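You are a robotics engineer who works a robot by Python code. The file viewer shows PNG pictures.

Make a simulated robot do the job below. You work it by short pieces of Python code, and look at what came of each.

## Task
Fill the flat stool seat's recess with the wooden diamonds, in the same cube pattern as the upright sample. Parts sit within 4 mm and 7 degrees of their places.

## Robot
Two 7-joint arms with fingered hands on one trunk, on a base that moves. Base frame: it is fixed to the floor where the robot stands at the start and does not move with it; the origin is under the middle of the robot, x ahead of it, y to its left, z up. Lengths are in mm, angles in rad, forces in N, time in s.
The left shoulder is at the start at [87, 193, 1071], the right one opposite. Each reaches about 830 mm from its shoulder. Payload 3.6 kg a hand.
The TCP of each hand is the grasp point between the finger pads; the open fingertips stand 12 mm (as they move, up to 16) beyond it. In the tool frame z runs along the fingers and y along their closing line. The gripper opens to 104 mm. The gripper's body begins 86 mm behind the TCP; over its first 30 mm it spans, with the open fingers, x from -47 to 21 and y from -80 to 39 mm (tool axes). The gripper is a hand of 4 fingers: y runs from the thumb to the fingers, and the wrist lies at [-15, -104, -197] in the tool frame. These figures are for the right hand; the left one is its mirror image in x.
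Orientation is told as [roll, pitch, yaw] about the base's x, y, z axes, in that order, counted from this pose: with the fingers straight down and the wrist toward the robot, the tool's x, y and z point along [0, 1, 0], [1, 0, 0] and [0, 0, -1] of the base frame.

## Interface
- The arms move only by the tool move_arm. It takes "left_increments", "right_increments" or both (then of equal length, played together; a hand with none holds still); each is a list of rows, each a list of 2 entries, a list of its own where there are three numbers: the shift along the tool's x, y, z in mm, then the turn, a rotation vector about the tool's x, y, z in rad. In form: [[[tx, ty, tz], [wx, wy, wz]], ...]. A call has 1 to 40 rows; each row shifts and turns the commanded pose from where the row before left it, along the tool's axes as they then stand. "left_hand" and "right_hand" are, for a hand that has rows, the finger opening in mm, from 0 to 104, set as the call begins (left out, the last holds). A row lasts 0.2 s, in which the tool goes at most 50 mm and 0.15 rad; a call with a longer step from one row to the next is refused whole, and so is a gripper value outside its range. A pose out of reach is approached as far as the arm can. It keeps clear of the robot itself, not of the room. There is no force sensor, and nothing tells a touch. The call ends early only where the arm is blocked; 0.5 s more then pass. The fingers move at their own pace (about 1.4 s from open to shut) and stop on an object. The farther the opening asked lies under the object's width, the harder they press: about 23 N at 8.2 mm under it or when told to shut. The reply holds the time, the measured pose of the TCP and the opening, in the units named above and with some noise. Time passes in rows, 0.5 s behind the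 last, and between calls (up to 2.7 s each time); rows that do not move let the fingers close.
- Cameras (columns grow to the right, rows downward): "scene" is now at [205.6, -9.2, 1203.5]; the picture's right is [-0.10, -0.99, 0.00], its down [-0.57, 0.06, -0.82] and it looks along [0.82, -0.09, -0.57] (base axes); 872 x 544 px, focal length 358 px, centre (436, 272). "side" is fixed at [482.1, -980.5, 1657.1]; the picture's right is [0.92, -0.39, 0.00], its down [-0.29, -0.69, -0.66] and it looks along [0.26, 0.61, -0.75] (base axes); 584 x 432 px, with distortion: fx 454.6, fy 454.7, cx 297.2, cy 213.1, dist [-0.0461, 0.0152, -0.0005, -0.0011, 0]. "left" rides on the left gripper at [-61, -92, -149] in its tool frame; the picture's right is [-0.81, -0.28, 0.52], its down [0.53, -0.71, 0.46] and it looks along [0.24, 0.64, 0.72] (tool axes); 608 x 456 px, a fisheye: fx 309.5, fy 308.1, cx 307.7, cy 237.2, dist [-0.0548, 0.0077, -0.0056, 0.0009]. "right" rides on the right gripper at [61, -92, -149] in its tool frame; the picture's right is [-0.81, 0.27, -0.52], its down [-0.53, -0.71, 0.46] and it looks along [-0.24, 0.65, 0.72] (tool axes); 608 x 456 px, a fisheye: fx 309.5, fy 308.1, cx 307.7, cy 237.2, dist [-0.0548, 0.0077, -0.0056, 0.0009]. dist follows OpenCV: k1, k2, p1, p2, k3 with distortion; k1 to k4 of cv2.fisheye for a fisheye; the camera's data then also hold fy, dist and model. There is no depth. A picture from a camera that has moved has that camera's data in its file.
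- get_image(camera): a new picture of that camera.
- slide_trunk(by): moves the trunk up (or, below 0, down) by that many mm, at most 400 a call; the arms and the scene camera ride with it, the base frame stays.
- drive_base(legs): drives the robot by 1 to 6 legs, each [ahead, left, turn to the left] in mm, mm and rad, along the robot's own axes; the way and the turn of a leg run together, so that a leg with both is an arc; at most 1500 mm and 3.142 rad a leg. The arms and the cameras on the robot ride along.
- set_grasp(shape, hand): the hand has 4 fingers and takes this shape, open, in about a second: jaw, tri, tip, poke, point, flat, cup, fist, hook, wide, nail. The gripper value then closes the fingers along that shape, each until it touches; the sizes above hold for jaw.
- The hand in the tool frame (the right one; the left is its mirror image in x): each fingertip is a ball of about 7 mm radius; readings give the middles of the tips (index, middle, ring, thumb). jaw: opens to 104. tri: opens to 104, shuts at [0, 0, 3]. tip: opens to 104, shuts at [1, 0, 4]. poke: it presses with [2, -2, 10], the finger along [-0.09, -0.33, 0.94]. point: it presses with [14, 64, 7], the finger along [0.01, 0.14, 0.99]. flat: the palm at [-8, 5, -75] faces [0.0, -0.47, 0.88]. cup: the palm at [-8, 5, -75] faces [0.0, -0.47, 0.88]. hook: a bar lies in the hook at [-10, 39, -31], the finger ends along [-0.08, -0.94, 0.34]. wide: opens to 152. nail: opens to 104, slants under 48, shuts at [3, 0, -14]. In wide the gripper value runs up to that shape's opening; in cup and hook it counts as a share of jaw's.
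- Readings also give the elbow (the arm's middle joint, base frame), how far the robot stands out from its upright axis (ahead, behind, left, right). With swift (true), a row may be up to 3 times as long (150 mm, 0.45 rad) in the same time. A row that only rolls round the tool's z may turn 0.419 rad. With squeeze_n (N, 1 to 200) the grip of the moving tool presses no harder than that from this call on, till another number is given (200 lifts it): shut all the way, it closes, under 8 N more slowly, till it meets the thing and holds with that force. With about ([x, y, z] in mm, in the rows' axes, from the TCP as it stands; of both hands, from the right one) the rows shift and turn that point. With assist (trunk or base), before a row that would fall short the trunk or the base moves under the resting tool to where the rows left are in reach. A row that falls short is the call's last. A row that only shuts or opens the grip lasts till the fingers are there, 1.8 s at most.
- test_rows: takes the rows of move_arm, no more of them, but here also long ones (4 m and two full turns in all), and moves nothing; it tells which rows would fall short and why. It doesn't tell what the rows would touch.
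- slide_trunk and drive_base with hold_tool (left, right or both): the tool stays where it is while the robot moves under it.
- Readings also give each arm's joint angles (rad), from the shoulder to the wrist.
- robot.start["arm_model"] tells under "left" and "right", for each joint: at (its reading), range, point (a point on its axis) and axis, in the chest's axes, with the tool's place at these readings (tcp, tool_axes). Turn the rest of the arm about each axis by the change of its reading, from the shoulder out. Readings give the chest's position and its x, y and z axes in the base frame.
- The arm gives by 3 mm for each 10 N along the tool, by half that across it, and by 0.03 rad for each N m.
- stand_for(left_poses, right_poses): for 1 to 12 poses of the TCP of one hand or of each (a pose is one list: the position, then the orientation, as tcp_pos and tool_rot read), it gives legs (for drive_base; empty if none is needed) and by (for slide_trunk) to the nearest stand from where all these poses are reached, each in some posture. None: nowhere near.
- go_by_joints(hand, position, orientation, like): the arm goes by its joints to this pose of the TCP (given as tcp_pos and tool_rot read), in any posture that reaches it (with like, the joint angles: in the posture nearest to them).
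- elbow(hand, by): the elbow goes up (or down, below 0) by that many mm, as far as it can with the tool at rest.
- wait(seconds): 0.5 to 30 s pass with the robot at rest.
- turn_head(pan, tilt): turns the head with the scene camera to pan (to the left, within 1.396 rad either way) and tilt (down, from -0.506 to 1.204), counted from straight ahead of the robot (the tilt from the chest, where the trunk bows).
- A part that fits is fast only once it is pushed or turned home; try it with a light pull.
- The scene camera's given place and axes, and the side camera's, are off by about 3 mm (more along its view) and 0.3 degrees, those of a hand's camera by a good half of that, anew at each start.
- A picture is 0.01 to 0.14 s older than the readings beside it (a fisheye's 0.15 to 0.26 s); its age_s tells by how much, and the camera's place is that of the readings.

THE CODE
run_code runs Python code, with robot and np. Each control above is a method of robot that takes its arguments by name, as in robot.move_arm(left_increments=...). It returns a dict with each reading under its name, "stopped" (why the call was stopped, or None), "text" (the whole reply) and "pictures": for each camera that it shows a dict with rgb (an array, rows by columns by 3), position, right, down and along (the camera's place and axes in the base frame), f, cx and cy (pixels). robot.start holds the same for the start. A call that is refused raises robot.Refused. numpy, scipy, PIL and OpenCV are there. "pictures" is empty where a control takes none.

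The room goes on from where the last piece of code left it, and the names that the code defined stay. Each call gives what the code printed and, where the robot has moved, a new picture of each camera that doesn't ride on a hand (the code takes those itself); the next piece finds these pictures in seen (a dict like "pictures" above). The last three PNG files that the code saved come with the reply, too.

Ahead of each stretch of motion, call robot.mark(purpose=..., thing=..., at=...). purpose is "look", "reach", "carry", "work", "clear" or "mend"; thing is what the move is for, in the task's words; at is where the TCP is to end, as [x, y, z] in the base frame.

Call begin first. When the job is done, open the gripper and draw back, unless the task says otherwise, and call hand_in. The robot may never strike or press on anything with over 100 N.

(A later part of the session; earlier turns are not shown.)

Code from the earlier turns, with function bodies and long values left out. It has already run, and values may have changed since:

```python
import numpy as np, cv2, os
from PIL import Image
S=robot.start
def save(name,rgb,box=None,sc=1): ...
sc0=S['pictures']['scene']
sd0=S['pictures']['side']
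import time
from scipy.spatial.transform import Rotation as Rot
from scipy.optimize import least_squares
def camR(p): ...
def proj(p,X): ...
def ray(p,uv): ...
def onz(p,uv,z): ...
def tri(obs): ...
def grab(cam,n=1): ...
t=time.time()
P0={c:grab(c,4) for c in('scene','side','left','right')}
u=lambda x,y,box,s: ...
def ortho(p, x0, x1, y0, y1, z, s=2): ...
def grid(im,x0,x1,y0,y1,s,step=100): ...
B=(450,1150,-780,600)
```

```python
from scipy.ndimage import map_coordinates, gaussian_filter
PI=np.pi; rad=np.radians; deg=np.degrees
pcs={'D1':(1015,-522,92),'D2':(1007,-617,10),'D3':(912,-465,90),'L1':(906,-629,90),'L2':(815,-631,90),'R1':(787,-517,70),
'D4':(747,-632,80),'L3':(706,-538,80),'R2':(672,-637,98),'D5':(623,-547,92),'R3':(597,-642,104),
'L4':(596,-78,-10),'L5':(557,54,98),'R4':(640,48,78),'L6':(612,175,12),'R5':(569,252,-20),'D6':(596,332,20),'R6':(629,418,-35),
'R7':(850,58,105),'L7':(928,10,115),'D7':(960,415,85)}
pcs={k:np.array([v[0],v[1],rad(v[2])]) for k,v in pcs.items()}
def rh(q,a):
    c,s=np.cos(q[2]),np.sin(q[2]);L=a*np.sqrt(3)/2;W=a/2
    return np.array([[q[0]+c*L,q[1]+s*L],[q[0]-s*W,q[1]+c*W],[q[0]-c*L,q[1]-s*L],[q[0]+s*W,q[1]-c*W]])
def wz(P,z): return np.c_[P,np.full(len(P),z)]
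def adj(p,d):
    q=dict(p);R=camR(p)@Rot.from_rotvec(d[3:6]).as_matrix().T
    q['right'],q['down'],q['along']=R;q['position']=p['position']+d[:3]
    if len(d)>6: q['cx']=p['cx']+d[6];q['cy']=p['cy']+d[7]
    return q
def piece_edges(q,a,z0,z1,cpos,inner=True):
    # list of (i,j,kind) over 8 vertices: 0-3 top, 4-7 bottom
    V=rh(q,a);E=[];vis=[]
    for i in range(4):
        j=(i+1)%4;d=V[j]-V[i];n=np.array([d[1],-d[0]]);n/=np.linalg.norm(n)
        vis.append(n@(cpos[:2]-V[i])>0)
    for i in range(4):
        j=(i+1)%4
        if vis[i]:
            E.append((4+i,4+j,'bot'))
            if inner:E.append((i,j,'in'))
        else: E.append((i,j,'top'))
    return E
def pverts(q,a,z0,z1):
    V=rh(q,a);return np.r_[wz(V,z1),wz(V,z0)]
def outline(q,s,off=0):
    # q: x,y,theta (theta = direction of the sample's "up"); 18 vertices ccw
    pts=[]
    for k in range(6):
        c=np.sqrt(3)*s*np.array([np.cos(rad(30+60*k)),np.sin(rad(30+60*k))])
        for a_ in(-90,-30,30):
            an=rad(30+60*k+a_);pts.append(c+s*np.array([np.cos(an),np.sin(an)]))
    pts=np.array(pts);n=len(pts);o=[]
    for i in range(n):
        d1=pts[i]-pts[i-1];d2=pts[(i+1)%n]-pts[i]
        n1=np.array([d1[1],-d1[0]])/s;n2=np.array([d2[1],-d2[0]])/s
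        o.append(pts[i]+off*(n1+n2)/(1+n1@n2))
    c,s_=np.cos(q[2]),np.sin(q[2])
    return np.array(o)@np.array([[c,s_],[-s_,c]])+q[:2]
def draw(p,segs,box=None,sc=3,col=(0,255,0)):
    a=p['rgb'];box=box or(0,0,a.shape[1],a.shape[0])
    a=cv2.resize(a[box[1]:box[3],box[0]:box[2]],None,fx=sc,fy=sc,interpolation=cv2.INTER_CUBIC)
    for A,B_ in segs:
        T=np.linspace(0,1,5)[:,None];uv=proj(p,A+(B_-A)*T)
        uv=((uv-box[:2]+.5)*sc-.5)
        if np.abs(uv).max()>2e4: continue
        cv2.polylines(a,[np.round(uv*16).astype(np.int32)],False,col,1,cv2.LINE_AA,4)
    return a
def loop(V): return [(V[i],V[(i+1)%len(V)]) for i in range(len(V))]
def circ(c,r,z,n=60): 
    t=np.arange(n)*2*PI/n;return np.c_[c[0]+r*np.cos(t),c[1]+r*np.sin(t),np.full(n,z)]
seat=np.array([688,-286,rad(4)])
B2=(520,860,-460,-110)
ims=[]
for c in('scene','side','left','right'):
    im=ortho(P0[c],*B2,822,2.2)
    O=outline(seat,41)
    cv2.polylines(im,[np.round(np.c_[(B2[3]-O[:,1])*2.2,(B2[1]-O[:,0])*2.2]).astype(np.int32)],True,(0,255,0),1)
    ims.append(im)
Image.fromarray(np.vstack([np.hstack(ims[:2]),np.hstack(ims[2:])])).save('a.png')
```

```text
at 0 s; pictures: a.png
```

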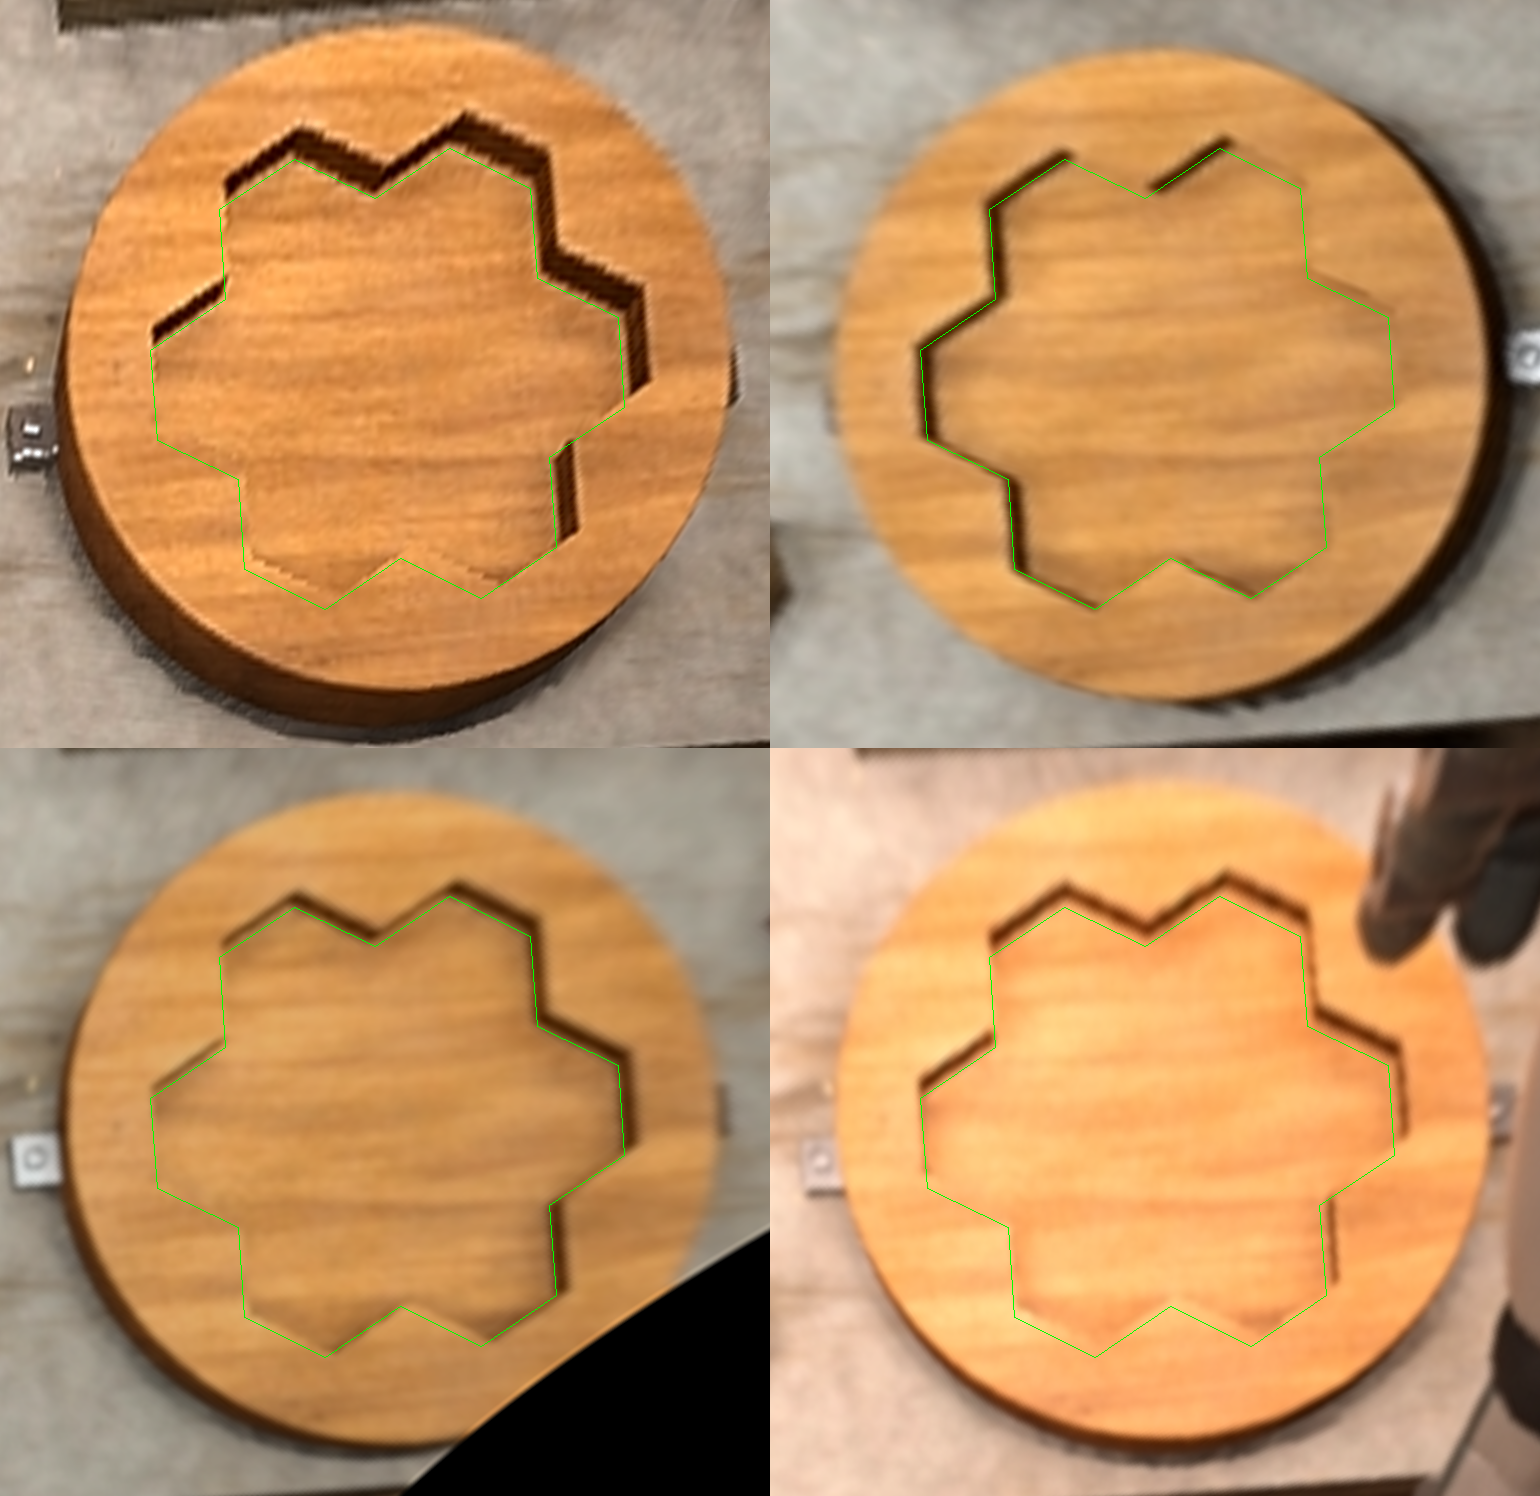

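```python
def prep(p,sig=0.6):
    if 'fl' not in p: p['fl']=[gaussian_filter(p['rgb'][...,i].astype(np.float32),sig) for i in range(3)]
    return p['fl']
def meas(p,A,B_,n=4,w=2.0,lo=.2,thr=6,pol=0):
    # edge points near the projected 3D segment; returns t, uv found, normal, strength
    fl=prep(p);T=np.linspace(lo,1-lo,n)
    X=A+(B_-A)*T[:,None];uv=proj(p,X);d=proj(p,X+(B_-A)*.01)-uv
    L=np.linalg.norm(d,axis=1);d/=L[:,None];nr=np.c_[d[:,1],-d[:,0]]
    ss=np.arange(-w-.25,w+.26,.25);out=[]
    H,W=fl[0].shape
    for k in range(n):
        if not(4<uv[k,0]<W-5 and 4<uv[k,1]<H-5):continue
        tt=np.linspace(-1,1,5)*L[k]*100*(1-2*lo)/max(n-1,1)/2
        def sm(o):
            Q=uv[k]+(ss[:,None,None]+o)*nr[k]+tt[None,:,None]*d[k]
            return np.stack([map_coordinates(f,[Q[...,1],Q[...,0]],order=1).mean(1) for f in fl],-1)
        G=sm(.5)-sm(-.5);g=np.linalg.norm(G,axis=1)
        if pol: g=g*(np.sign(G.sum(1))==pol)
        pk=[i for i in range(1,len(g)-1) if g[i]>=g[i-1] and g[i]>=g[i+1] and g[i]>thr]
        if not pk:continue
        i=max(pk,key=lambda i:g[i]*np.exp(-.5*(ss[i]/w)**2))
        den=g[i-1]-2*g[i]+g[i+1];o=ss[i]+(.25*.5*(g[i-1]-g[i+1])/den if den<0 else 0)
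        out.append((T[k],uv[k]+o*nr[k],nr[k],g[i]))
    return out
names=list(pcs);cams=['scene','side','left','right']
visible={'scene':[n for n in names if n not in('R7','D7')],'side':names,
 'left':['D1','D2','D3','L1','R1','L4','L5','R4','D6','R6','R7','L7'],'right':['L4','L5','R4','L6','L7','R3']}
def unpack(x):
    g=dict(a=x[0],z0=x[1],z1=x[2],zs=x[3],zf=x[4],s=x[5],off=x[6],seat=x[7:10],R=x[10])
    g['cam']={c:x[11+6*i:17+6*i] for i,c in enumerate(cams)}
    g['p']={n:x[35+3*i:38+3*i] for i,n in enumerate(names)}
    g['pp']=x[-2:]
    return g
x=np.r_[40,803,815,826,820,41,1,690,-287,rad(4),149,np.zeros(24),np.concatenate([pcs[n] for n in names]),-.5,-.5]
def verts(g):
    V={n:pverts(g['p'][n],g['a'],g['z0'],g['z1']) for n in names}
    O=outline(g['seat'],g['s'],g['off']);V['rec']=np.r_[wz(O,g['zs']),wz(O,g['zf'])]
    V['cir']=circ(g['seat'],g['R'],g['zs'],72)
    return V
def camof(g,c): return adj(P0[c],np.r_[g['cam'][c],g['pp']])
def collect(g,w):
    V=verts(g);obs={}
    for c in cams:
        prep(P0[c]);p=camof(g,c);L=[]
        for n in visible[c]:
            for i,j,k in piece_edges(g['p'][n],g['a'],0,0,p['position'],inner=(n[0]=='L' or c=='scene')):
                for m in meas(p,V[n][i],V[n][j],3,w,.25): L.append((n,i,j)+m)
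        O=V['rec']
        for i in range(18):
            j=(i+1)%18;d=O[j]-O[i];nin=np.array([-d[1],d[0]]);nin/=np.linalg.norm(nin)
            v=p['position'][:2]-O[i][:2]
            wpx=np.linalg.norm(proj(p,O[i])-proj(p,O[i+18]))
            if nin@v/np.linalg.norm(v)>.6:
                for m in meas(p,O[i],O[j],4,w,.2,pol=1): L.append(('rec',i,j)+m)
                for m in meas(p,O[i+18],O[j+18],4,w,.2,pol=-1): L.append(('rec',i+18,j+18)+m)
        C=V['cir']
        for i in range(72):
            if c=='right' and C[i,1]<-380 and C[i,0]>690: continue
            if c=='left' and C[i,1]<-340 and C[i,0]<670: continue
            for m in meas(p,C[i],C[(i+1)%72],1,w,.499,thr=12): L.append(('cir',i,(i+1)%72)+m)
        obs[c]=L
    return obs
def resid(x,obs,split=False):
    g=unpack(x);V=verts(g);r=[]
    for c in cams:
        L=obs[c];p=camof(g,c)
        X=np.array([V[o[0]][o[1]]*(1-o[3])+V[o[0]][o[2]]*o[3] for o in L])
        r.append(((proj(p,X)-np.array([o[4] for o in L]))*np.array([o[5] for o in L])).sum(1)/.4)
    if split:return r
    for c in cams:
        k=1 if c in('scene','side') else .6
        r.append(g['cam'][c]/np.r_[[2*k]*3,[.0035*k]*3])
    r.append([(g['off']-1)/1]);r.append((g['pp']+.5)/.3)
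    return np.concatenate(r)
for w in(3,2,1.5,1.25):
    obs=collect(unpack(x),w)
    x=least_squares(resid,x,args=(obs,),loss='soft_l1',x_scale='jac',max_nfev=8).x
    g=unpack(x);print(w,np.round(x[:11],2),[np.round(np.std(r)*.4,2) for r in resid(x,obs,True)],g['pp'])
for c in cams:print(c,np.round(g['cam'][c][:3],1),np.round(deg(g['cam'][c][3:]),2))
for n in names:print(n,np.round(g['p'][n][:2],1),round(deg(g['p'][n][2]),1))
V=verts(g);segs=sum([loop(V[n][:4]) for n in names],[])+loop(V['rec'][:18])+loop(V['cir'])
Image.fromarray(draw(camof(g,'scene'),segs,(430,180,830,370),4)).save('a.png')
Image.fromarray(draw(camof(g,'scene'),segs,(70,200,480,400),4)).save('b.png')
Image.fromarray(draw(camof(g,'side'),segs,(140,50,510,420),3.5)).save('c.png')
```

```text
3 [ 4.0570e+01  8.0145e+02  8.1741e+02  8.2379e+02  8.3221e+02  4.1650e+01
 -5.5800e+00  6.9109e+02 -2.8782e+02  8.0000e-02  1.4786e+02] [np.float64(1.42), np.float64(1.2), np.float64(0.77), np.float64(0.63)] [-0.4280913  -0.28687202]
2 [ 4.0620e+01  7.9993e+02  8.1644e+02  8.2281e+02  8.3067e+02  4.1400e+01
 -4.8500e+00  6.9288e+02 -2.8791e+02  7.0000e-02  1.4791e+02] [np.float64(0.43), np.float64(0.39), np.float64(0.36), np.float64(0.41)] [-0.1955769   0.20265555]
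1.5 [ 4.0680e+01  7.9983e+02  8.1633e+02  8.2261e+02  8.3047e+02  4.1450e+01
 -4.9100e+00  6.9297e+02 -2.8795e+02  7.0000e-02  1.4796e+02] [np.float64(0.39), np.float64(0.35), np.float64(0.3), np.float64(0.34)] [-0.16506063  0.12678985]
1.25 [ 4.0690e+01  7.9962e+02  8.1614e+02  8.2248e+02  8.3023e+02  4.1440e+01
 -4.8000e+00  6.9295e+02 -2.8789e+02  7.0000e-02  1.4798e+02] [np.float64(0.33), np.float64(0.31), np.float64(0.3), np.float64(0.34)] [-0.12277452  0.05326049]
scene [ 3.1 -2.9 -3.9] [0.25 0.02 0.03]
side [-1.4  0.3  0.6] [-0.05 -0.21 -0.08]
left [-0.2  2.   0.5] [-0.08 -0.07  0.04]
right [ 0.  -0.6 -0. ] [0.12 0.22 0.01]
D1 [1019.7 -522.1] 96.4
D2 [1007.3 -615.7] 6.2
D3 [ 916.9 -464.1] 93.9
L1 [ 908.5 -629.6] 90.2
L2 [ 817.4 -632.6] 90.3
R1 [ 789.7 -515.8] 75.2
D4 [ 748.8 -631. ] 83.2
L3 [ 707.2 -538.7] 79.5
R2 [ 673.  -636.4] 102.0
D5 [ 625.4 -546.8] 96.9
R3 [ 598.2 -642.5] 102.3
L4 [598.2 -78.4] -8.9
L5 [556.   53.7] 98.5
R4 [640.1  47.7] 80.0
L6 [612.5 175.1] 8.9
R5 [570.5 253.3] -19.5
D6 [597.8 334.6] 7.8
R6 [629.9 421.8] -29.6
R7 [852.   62.1] 104.9
L7 [928.7  10.8] 107.5
D7 [964.5 415.7] 98.6
at 0 s; pictures: a.png, b.png, c.png
```

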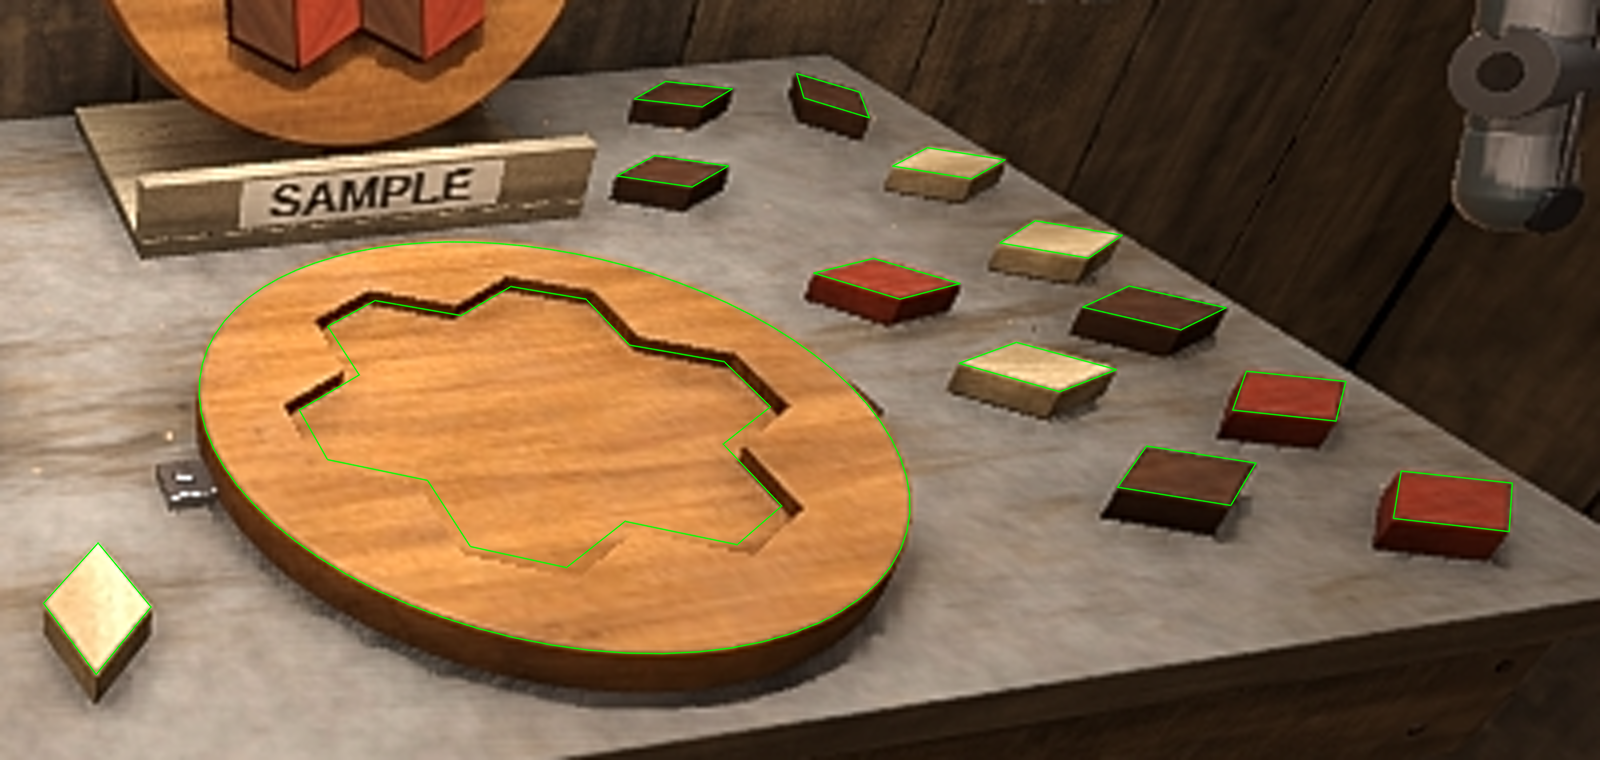

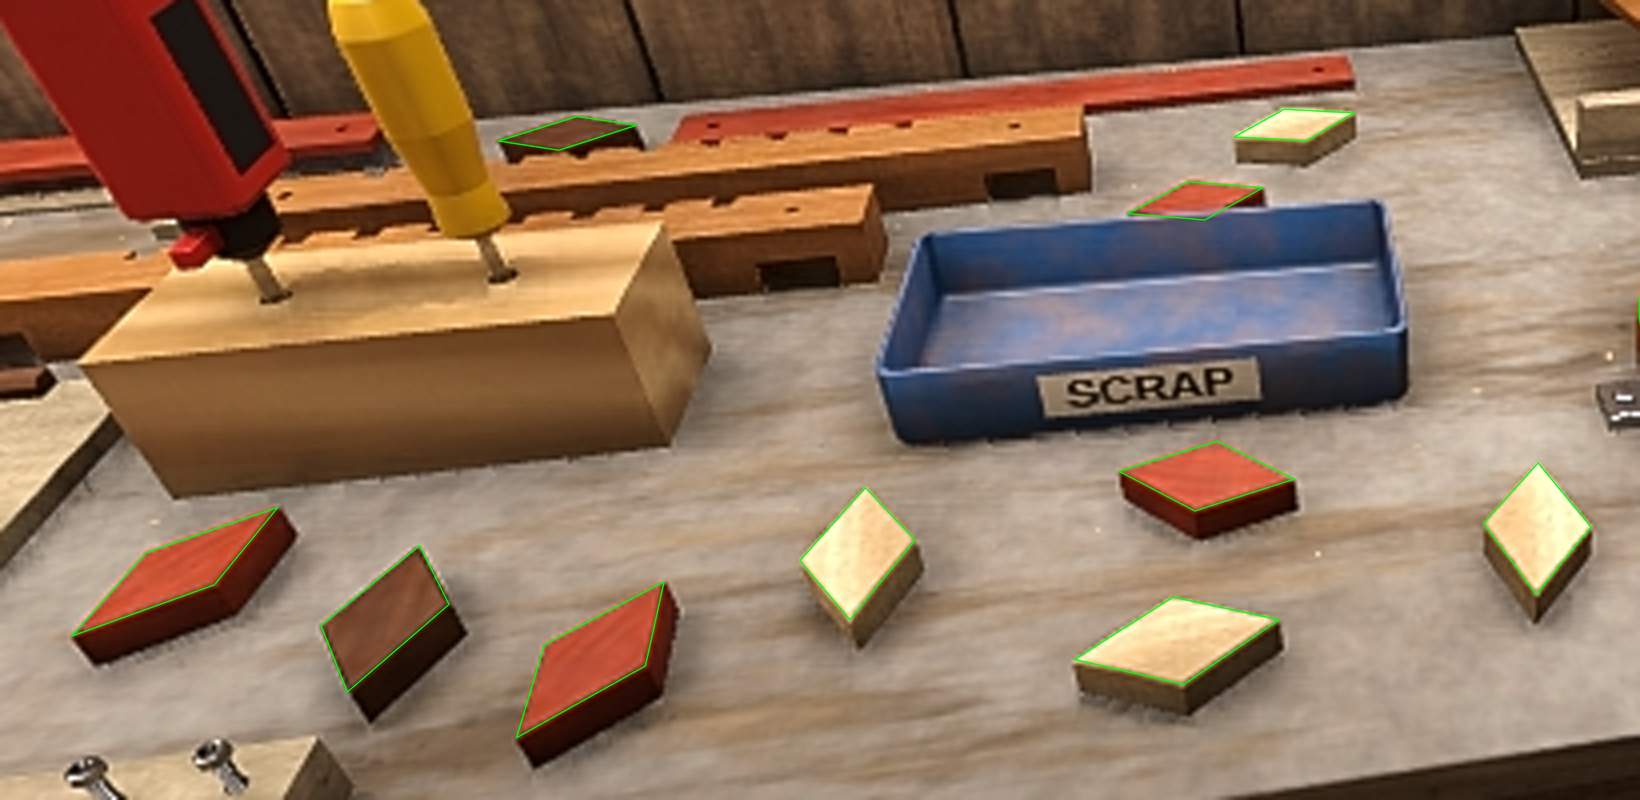

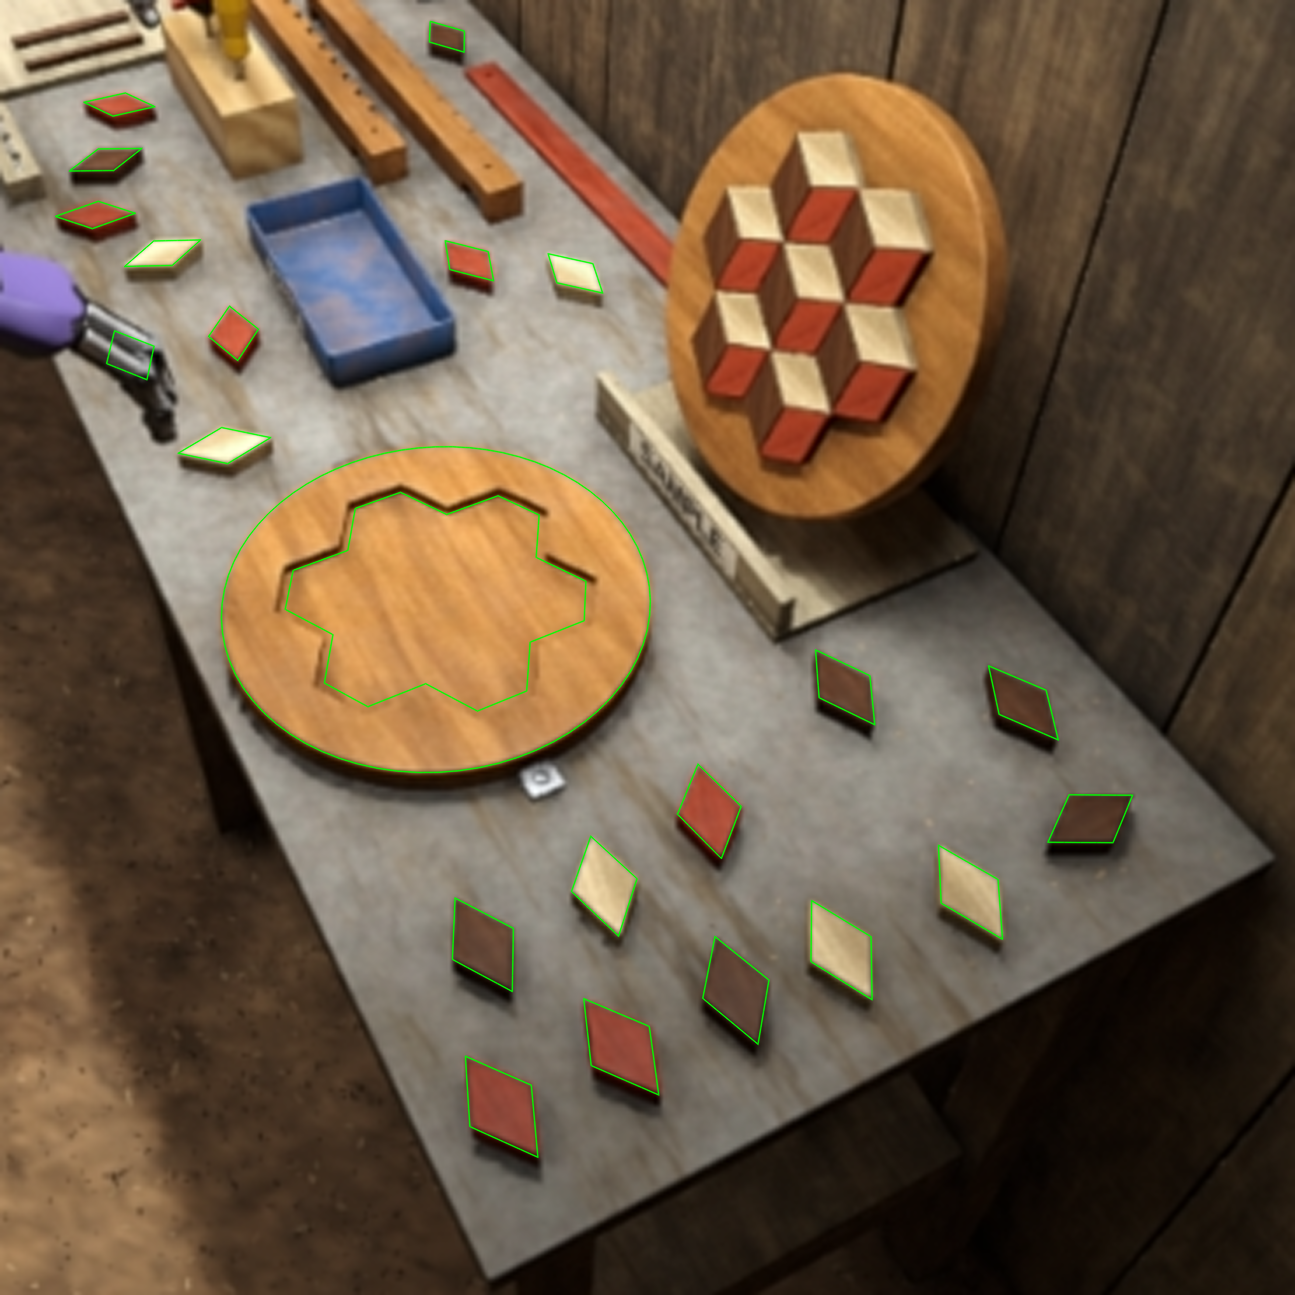

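```python
np.set_printoptions(suppress=True,linewidth=160)
visible['side']=[n for n in names if n!='L5']
def collect(g,w):
    V=verts(g);obs={}
    for c in cams:
        prep(P0[c]);p=camof(g,c);L=[]
        for n in visible[c]:
            for i,j,k in piece_edges(g['p'][n],g['a'],0,0,p['position'],inner=(n[0]=='L' or c=='scene')):
                for m in meas(p,V[n][i],V[n][j],3,w,.25): L.append((n,i,j)+m)
        O=V['rec']
        for i in range(18):
            j=(i+1)%18;d=O[j]-O[i];nin=np.array([-d[1],d[0]]);nin/=np.linalg.norm(nin)
            v=p['position'][:2]-O[i][:2]
            if nin@v/np.linalg.norm(v)>.6:
                m1=meas(p,O[i],O[j],4,w,.2,pol=-1);m2=meas(p,O[i+18],O[j+18],4,w,.2,pol=1)
                if c=='scene':
                    for m in m1: L.append(('rec',i,j)+m)
                    for m in m2: L.append(('rec',i+18,j+18)+m)
                elif len(m1)==len(m2):
                    for m,mm in zip(m1,m2): L.append(('rec',i+36,j+36,m[0],(m[1]+mm[1])/2,m[2],m[3]))
        C=V['cir']
        for i in range(72):
            if c=='right' and C[i,1]<-380 and C[i,0]>690: continue
            if c=='left' and C[i,1]<-340 and C[i,0]<670: continue
            for m in meas(p,C[i],C[(i+1)%72],1,w,.499,thr=12): L.append(('cir',i,(i+1)%72)+m)
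        obs[c]=L
    return obs
def verts(g):
    V={n:pverts(g['p'][n],g['a'],g['z0'],g['z1']) for n in names}
    O=outline(g['seat'],g['s'],g['off']);V['rec']=np.r_[wz(O,g['zs']),wz(O,g['zf']),wz(O,(g['zs']+g['zf'])/2)]
    V['cir']=circ(g['seat'],g['R'],g['zs'],72)
    return V
x[3:7]=[823,817,41.5,1]
for w in(3,2,1.5,1.25):
    obs=collect(unpack(x),w)
    x=least_squares(resid,x,args=(obs,),loss='soft_l1',x_scale='jac',max_nfev=8).x
    g=unpack(x);print(w,np.round(x[:11],2),deg(x[9]),[np.round(np.std(r)*.4,2) for r in resid(x,obs,True)],g['pp'])
for c in cams:print(c,np.round(g['cam'][c][:3],1),np.round(deg(g['cam'][c][3:]),2))
for n in names:print(n,np.round(g['p'][n][:2],1),round(deg(g['p'][n][2]),1))
V=verts(g);segs=sum([loop(V[n][:4]) for n in names],[])+loop(V['rec'][:18])+loop(V['cir'])
Image.fromarray(draw(camof(g,'scene'),segs,(470,230,680,360),7)).save('a.png')
Image.fromarray(draw(camof(g,'right'),segs,(150,150,350,330),6)).save('b.png')
Image.fromarray(draw(sc0,[],(440,70,600,220),8)).save('c.png')
```

```text
3 [  40.7   799.22  815.66  822.58  814.29   42.27    0.82  692.64 -288.19    0.07  147.98] 4.233062458456911 [np.float64(0.39), np.float64(0.44), np.float64(0.47), np.float64(0.45)] [-0.25220764 -0.25873935]
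2 [  40.75  799.05  815.51  822.35  814.04   42.29    0.81  692.84 -288.12    0.07  148.02] 4.23342025451291 [np.float64(0.27), np.float64(0.33), np.float64(0.38), np.float64(0.4)] [-0.2096859  -0.24988363]
1.5 [  40.76  799.03  815.51  822.35  814.04   42.29    0.81  692.81 -288.14    0.07  148.02] 4.236972355788658 [np.float64(0.24), np.float64(0.32), np.float64(0.3), np.float64(0.34)] [-0.19870318 -0.27279237]
1.25 [  40.75  799.09  815.59  822.39  814.08   42.28    0.82  692.76 -288.21    0.07  148.  ] 4.240571307565786 [np.float64(0.22), np.float64(0.29), np.float64(0.3), np.float64(0.35)] [-0.19197219 -0.25270388]
scene [ 3.  -3.2 -4.1] [ 0.27 -0.01  0.05]
side [-1.9  0.4  0.7] [-0.03 -0.23 -0.09]
left [0.2 2.  0.8] [-0.11 -0.06  0.02]
right [-0.3 -0.6 -0.3] [0.14 0.15 0.05]
D1 [1019.7 -522.2] 96.4
D2 [1007.3 -615.7] 6.2
D3 [ 916.9 -464.3] 93.9
L1 [ 908.6 -629.7] 90.2
L2 [ 817.5 -632.6] 90.3
R1 [ 789.7 -516. ] 75.3
D4 [ 748.7 -631. ] 83.2
L3 [ 707.2 -538.7] 79.5
R2 [ 673.2 -636.6] 102.4
D5 [ 625.4 -546.8] 96.9
R3 [ 598.2 -642.6] 102.3
L4 [598.3 -78.6] -9.1
L5 [556.   53.7] 98.4
R4 [640.2  47.7] 80.0
L6 [612.5 175.2] 9.0
R5 [570.5 253.5] -19.5
D6 [597.8 334.9] 7.9
R6 [629.9 422.2] -29.6
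R7 [852.2  62.1] 104.9
L7 [928.9  10.9] 107.4
D7 [964.9 415.9] 98.9
at 0 s; pictures: a.png, b.png, c.png
```

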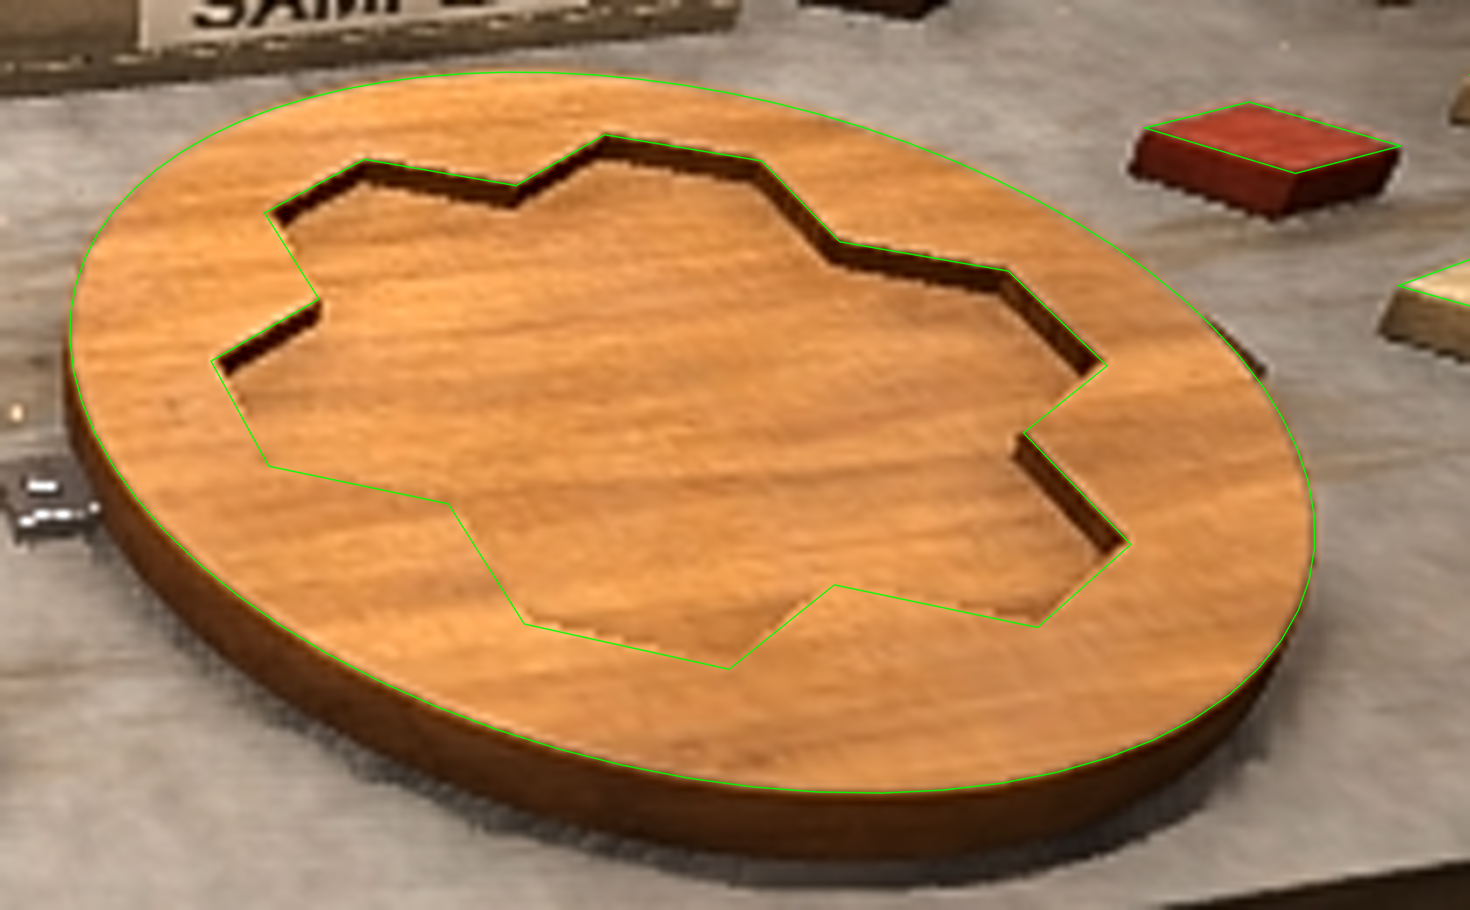

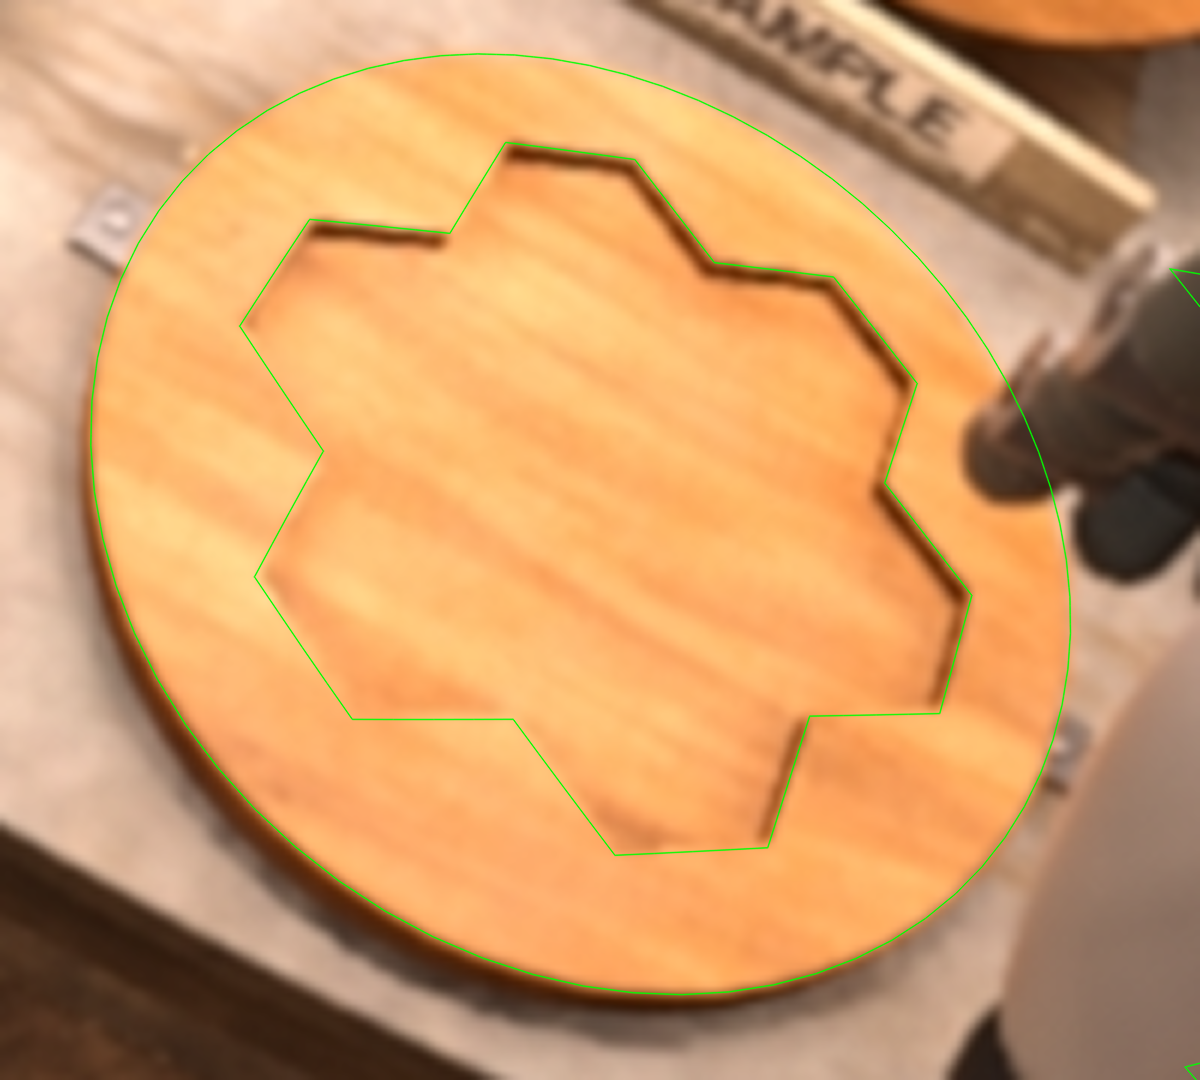

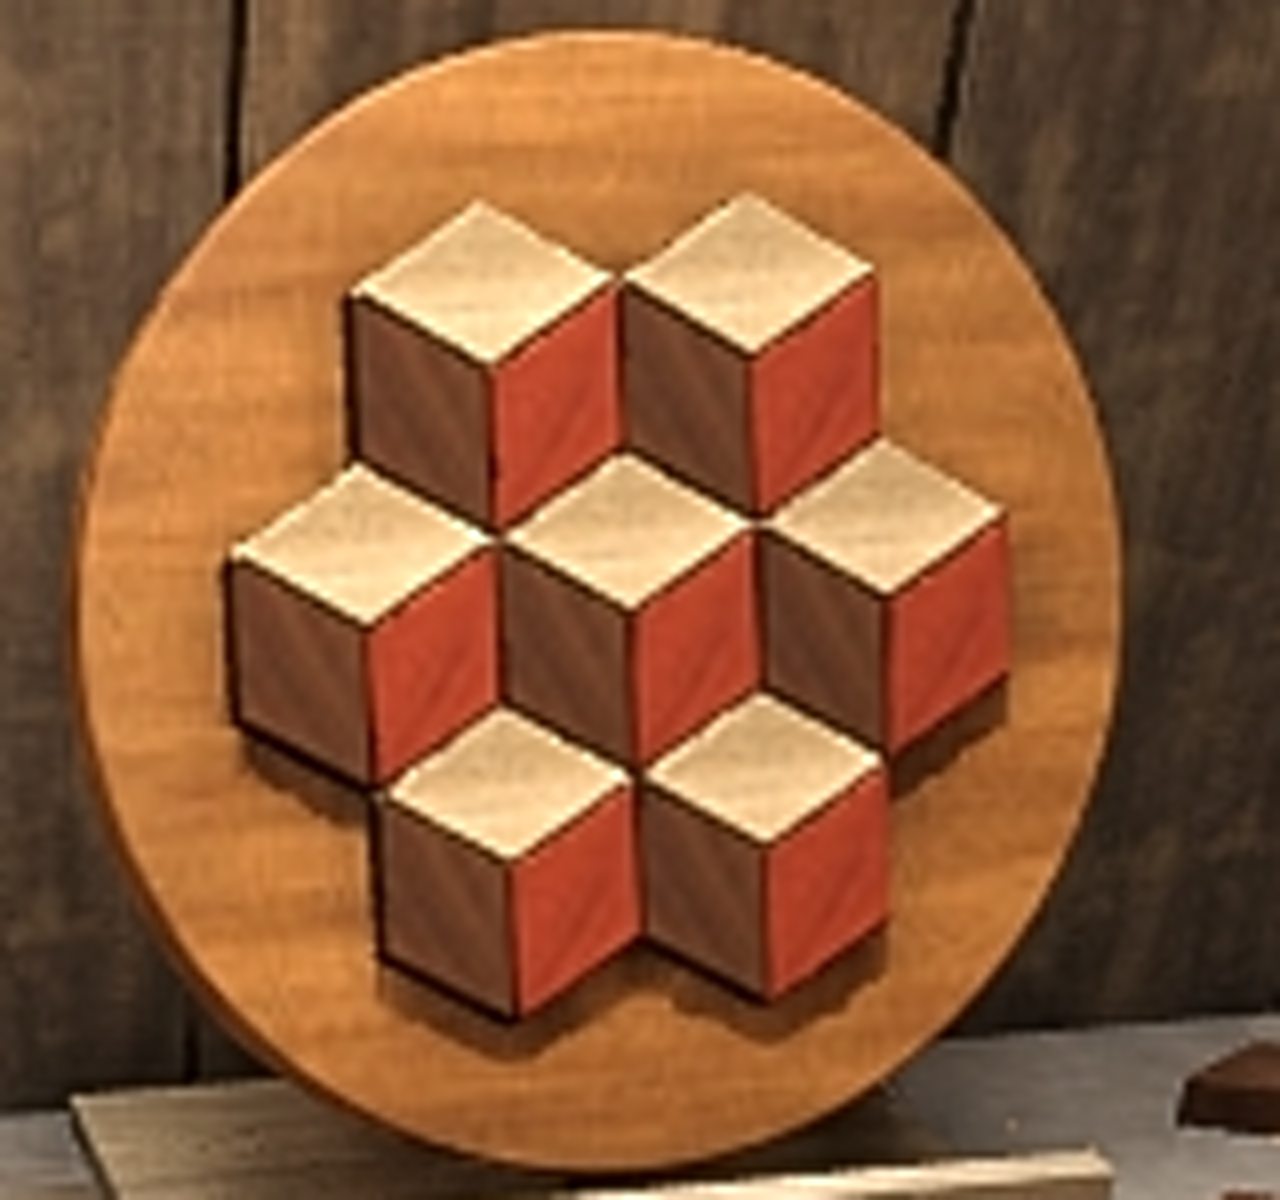

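```python
G0=g;CS={c:camof(g,c) for c in cams}
u2=lambda x,y:u(x,y,(0,0),2)
ua=lambda x,y:u(x,y,(0,170),3.2)
save('a.png',P0['side']['rgb'],(80,0,320,150),6)
save('b.png',P0['side']['rgb'],(0,60,260,432),3.5)
# sample circle
print('sample top',tri([(CS['scene'],u(479,201,(440,70),8)),(CS['side'],u(797,133,(140,50),3.5)),(CS['right'],u2(655,79))]))
print('sample right',tri([(CS['scene'],u(1005,512,(440,70),8)),(CS['side'],u(916,368,(140,50),3.5)),(CS['right'],u2(764,222))]))
print('sample bot',tri([(CS['scene'],u(770,998,(440,70),8)),(CS['side'],u(761,461,(140,50),3.5)),(CS['right'],u2(640,278))]))
print('sign r',tri([(CS['scene'],u(515,143,(450,180),4)),(CS['side'],u(781,605,(140,50),3.5)),(CS['left'],u2(1014,165))]))
print('tray',tri([(CS['scene'],ua(1330,258)),(CS['side'],u(453,320,(140,50),3.5)),(CS['left'],u2(791,403))]))
print('rail',tri([(CS['scene'],ua(1090,181)),(CS['side'],u(523,184,(140,50),3.5)),(CS['right'],u2(307,123))]))
print('block',tri([(CS['scene'],ua(752,273)),(CS['side'],u(297,97,(140,50),3.5)),(CS['right'],u2(139,105))]))
def pose(x,y,z,yaw): return [float(x),float(y),float(z),0,0,float(rad(yaw))]
RP=[pose(1020,-522,815,36),pose(1007,-616,815,-54),pose(598,-643,815,-18),pose(908,-630,815,-30),pose(620,-240,835,-26),pose(620,-240,835,34),pose(780,-250,835,-26),pose(690,-370,835,34)]
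r=robot.stand_for(right_poses=RP);print(r['text'])
LP=[pose(965,416,815,39),pose(630,422,815,30),pose(598,335,815,-52),pose(929,11,815,-13),pose(620,-240,835,-26),pose(620,-240,835,34),pose(780,-250,835,-26)]
r=robot.stand_for(left_poses=LP);print(r['text'])
```

```text
sample top (array([ 980.98427343, -209.07276149, 1071.84063102]), [array([-5.8,  5. ]), array([-2.7, -0.1]), array([9. , 0.1])])
sample right (array([ 990.03799654, -375.62762082,  999.64476872]), [array([-0.6, -0.2]), array([-0.1, -0.1]), array([0.4, 0.7])])
sample bot (array([ 929.80373348, -309.20009921,  885.01237863]), [array([0.2, 0.7]), array([ 0.3, -1.3]), array([0.1, 0.9])])
sign r (array([ 898.03334185, -403.29144243,  842.75665751]), [array([0.4, 1.1]), array([-0.3, -0.2]), array([-0.7, -1. ])])
tray (array([802.1533883 , -32.46915327, 836.89116792]), [array([0.1, 0.4]), array([-0.3,  0.1]), array([-0.5, -0.7])])
rail (array([928.36405506, 126.30624949, 832.34392425]), [array([-0.3,  0.6]), array([-0.3, -0.2]), array([ 0.8, -0.2])])
block (array([772.92647381, 284.21936822, 866.33228641]), [array([0.4, 0.5]), array([0.1, 0.1]), array([-0. , -0.6])])
legs: [[450.0, -375.0, 0.0], [0.0, 0.0, 0.262]]
by: 200.0
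legs: [[300.0, -75.0, 0.0]]
by: -100.0
at 0 s; pictures: scene, side, a.png, b.png
```

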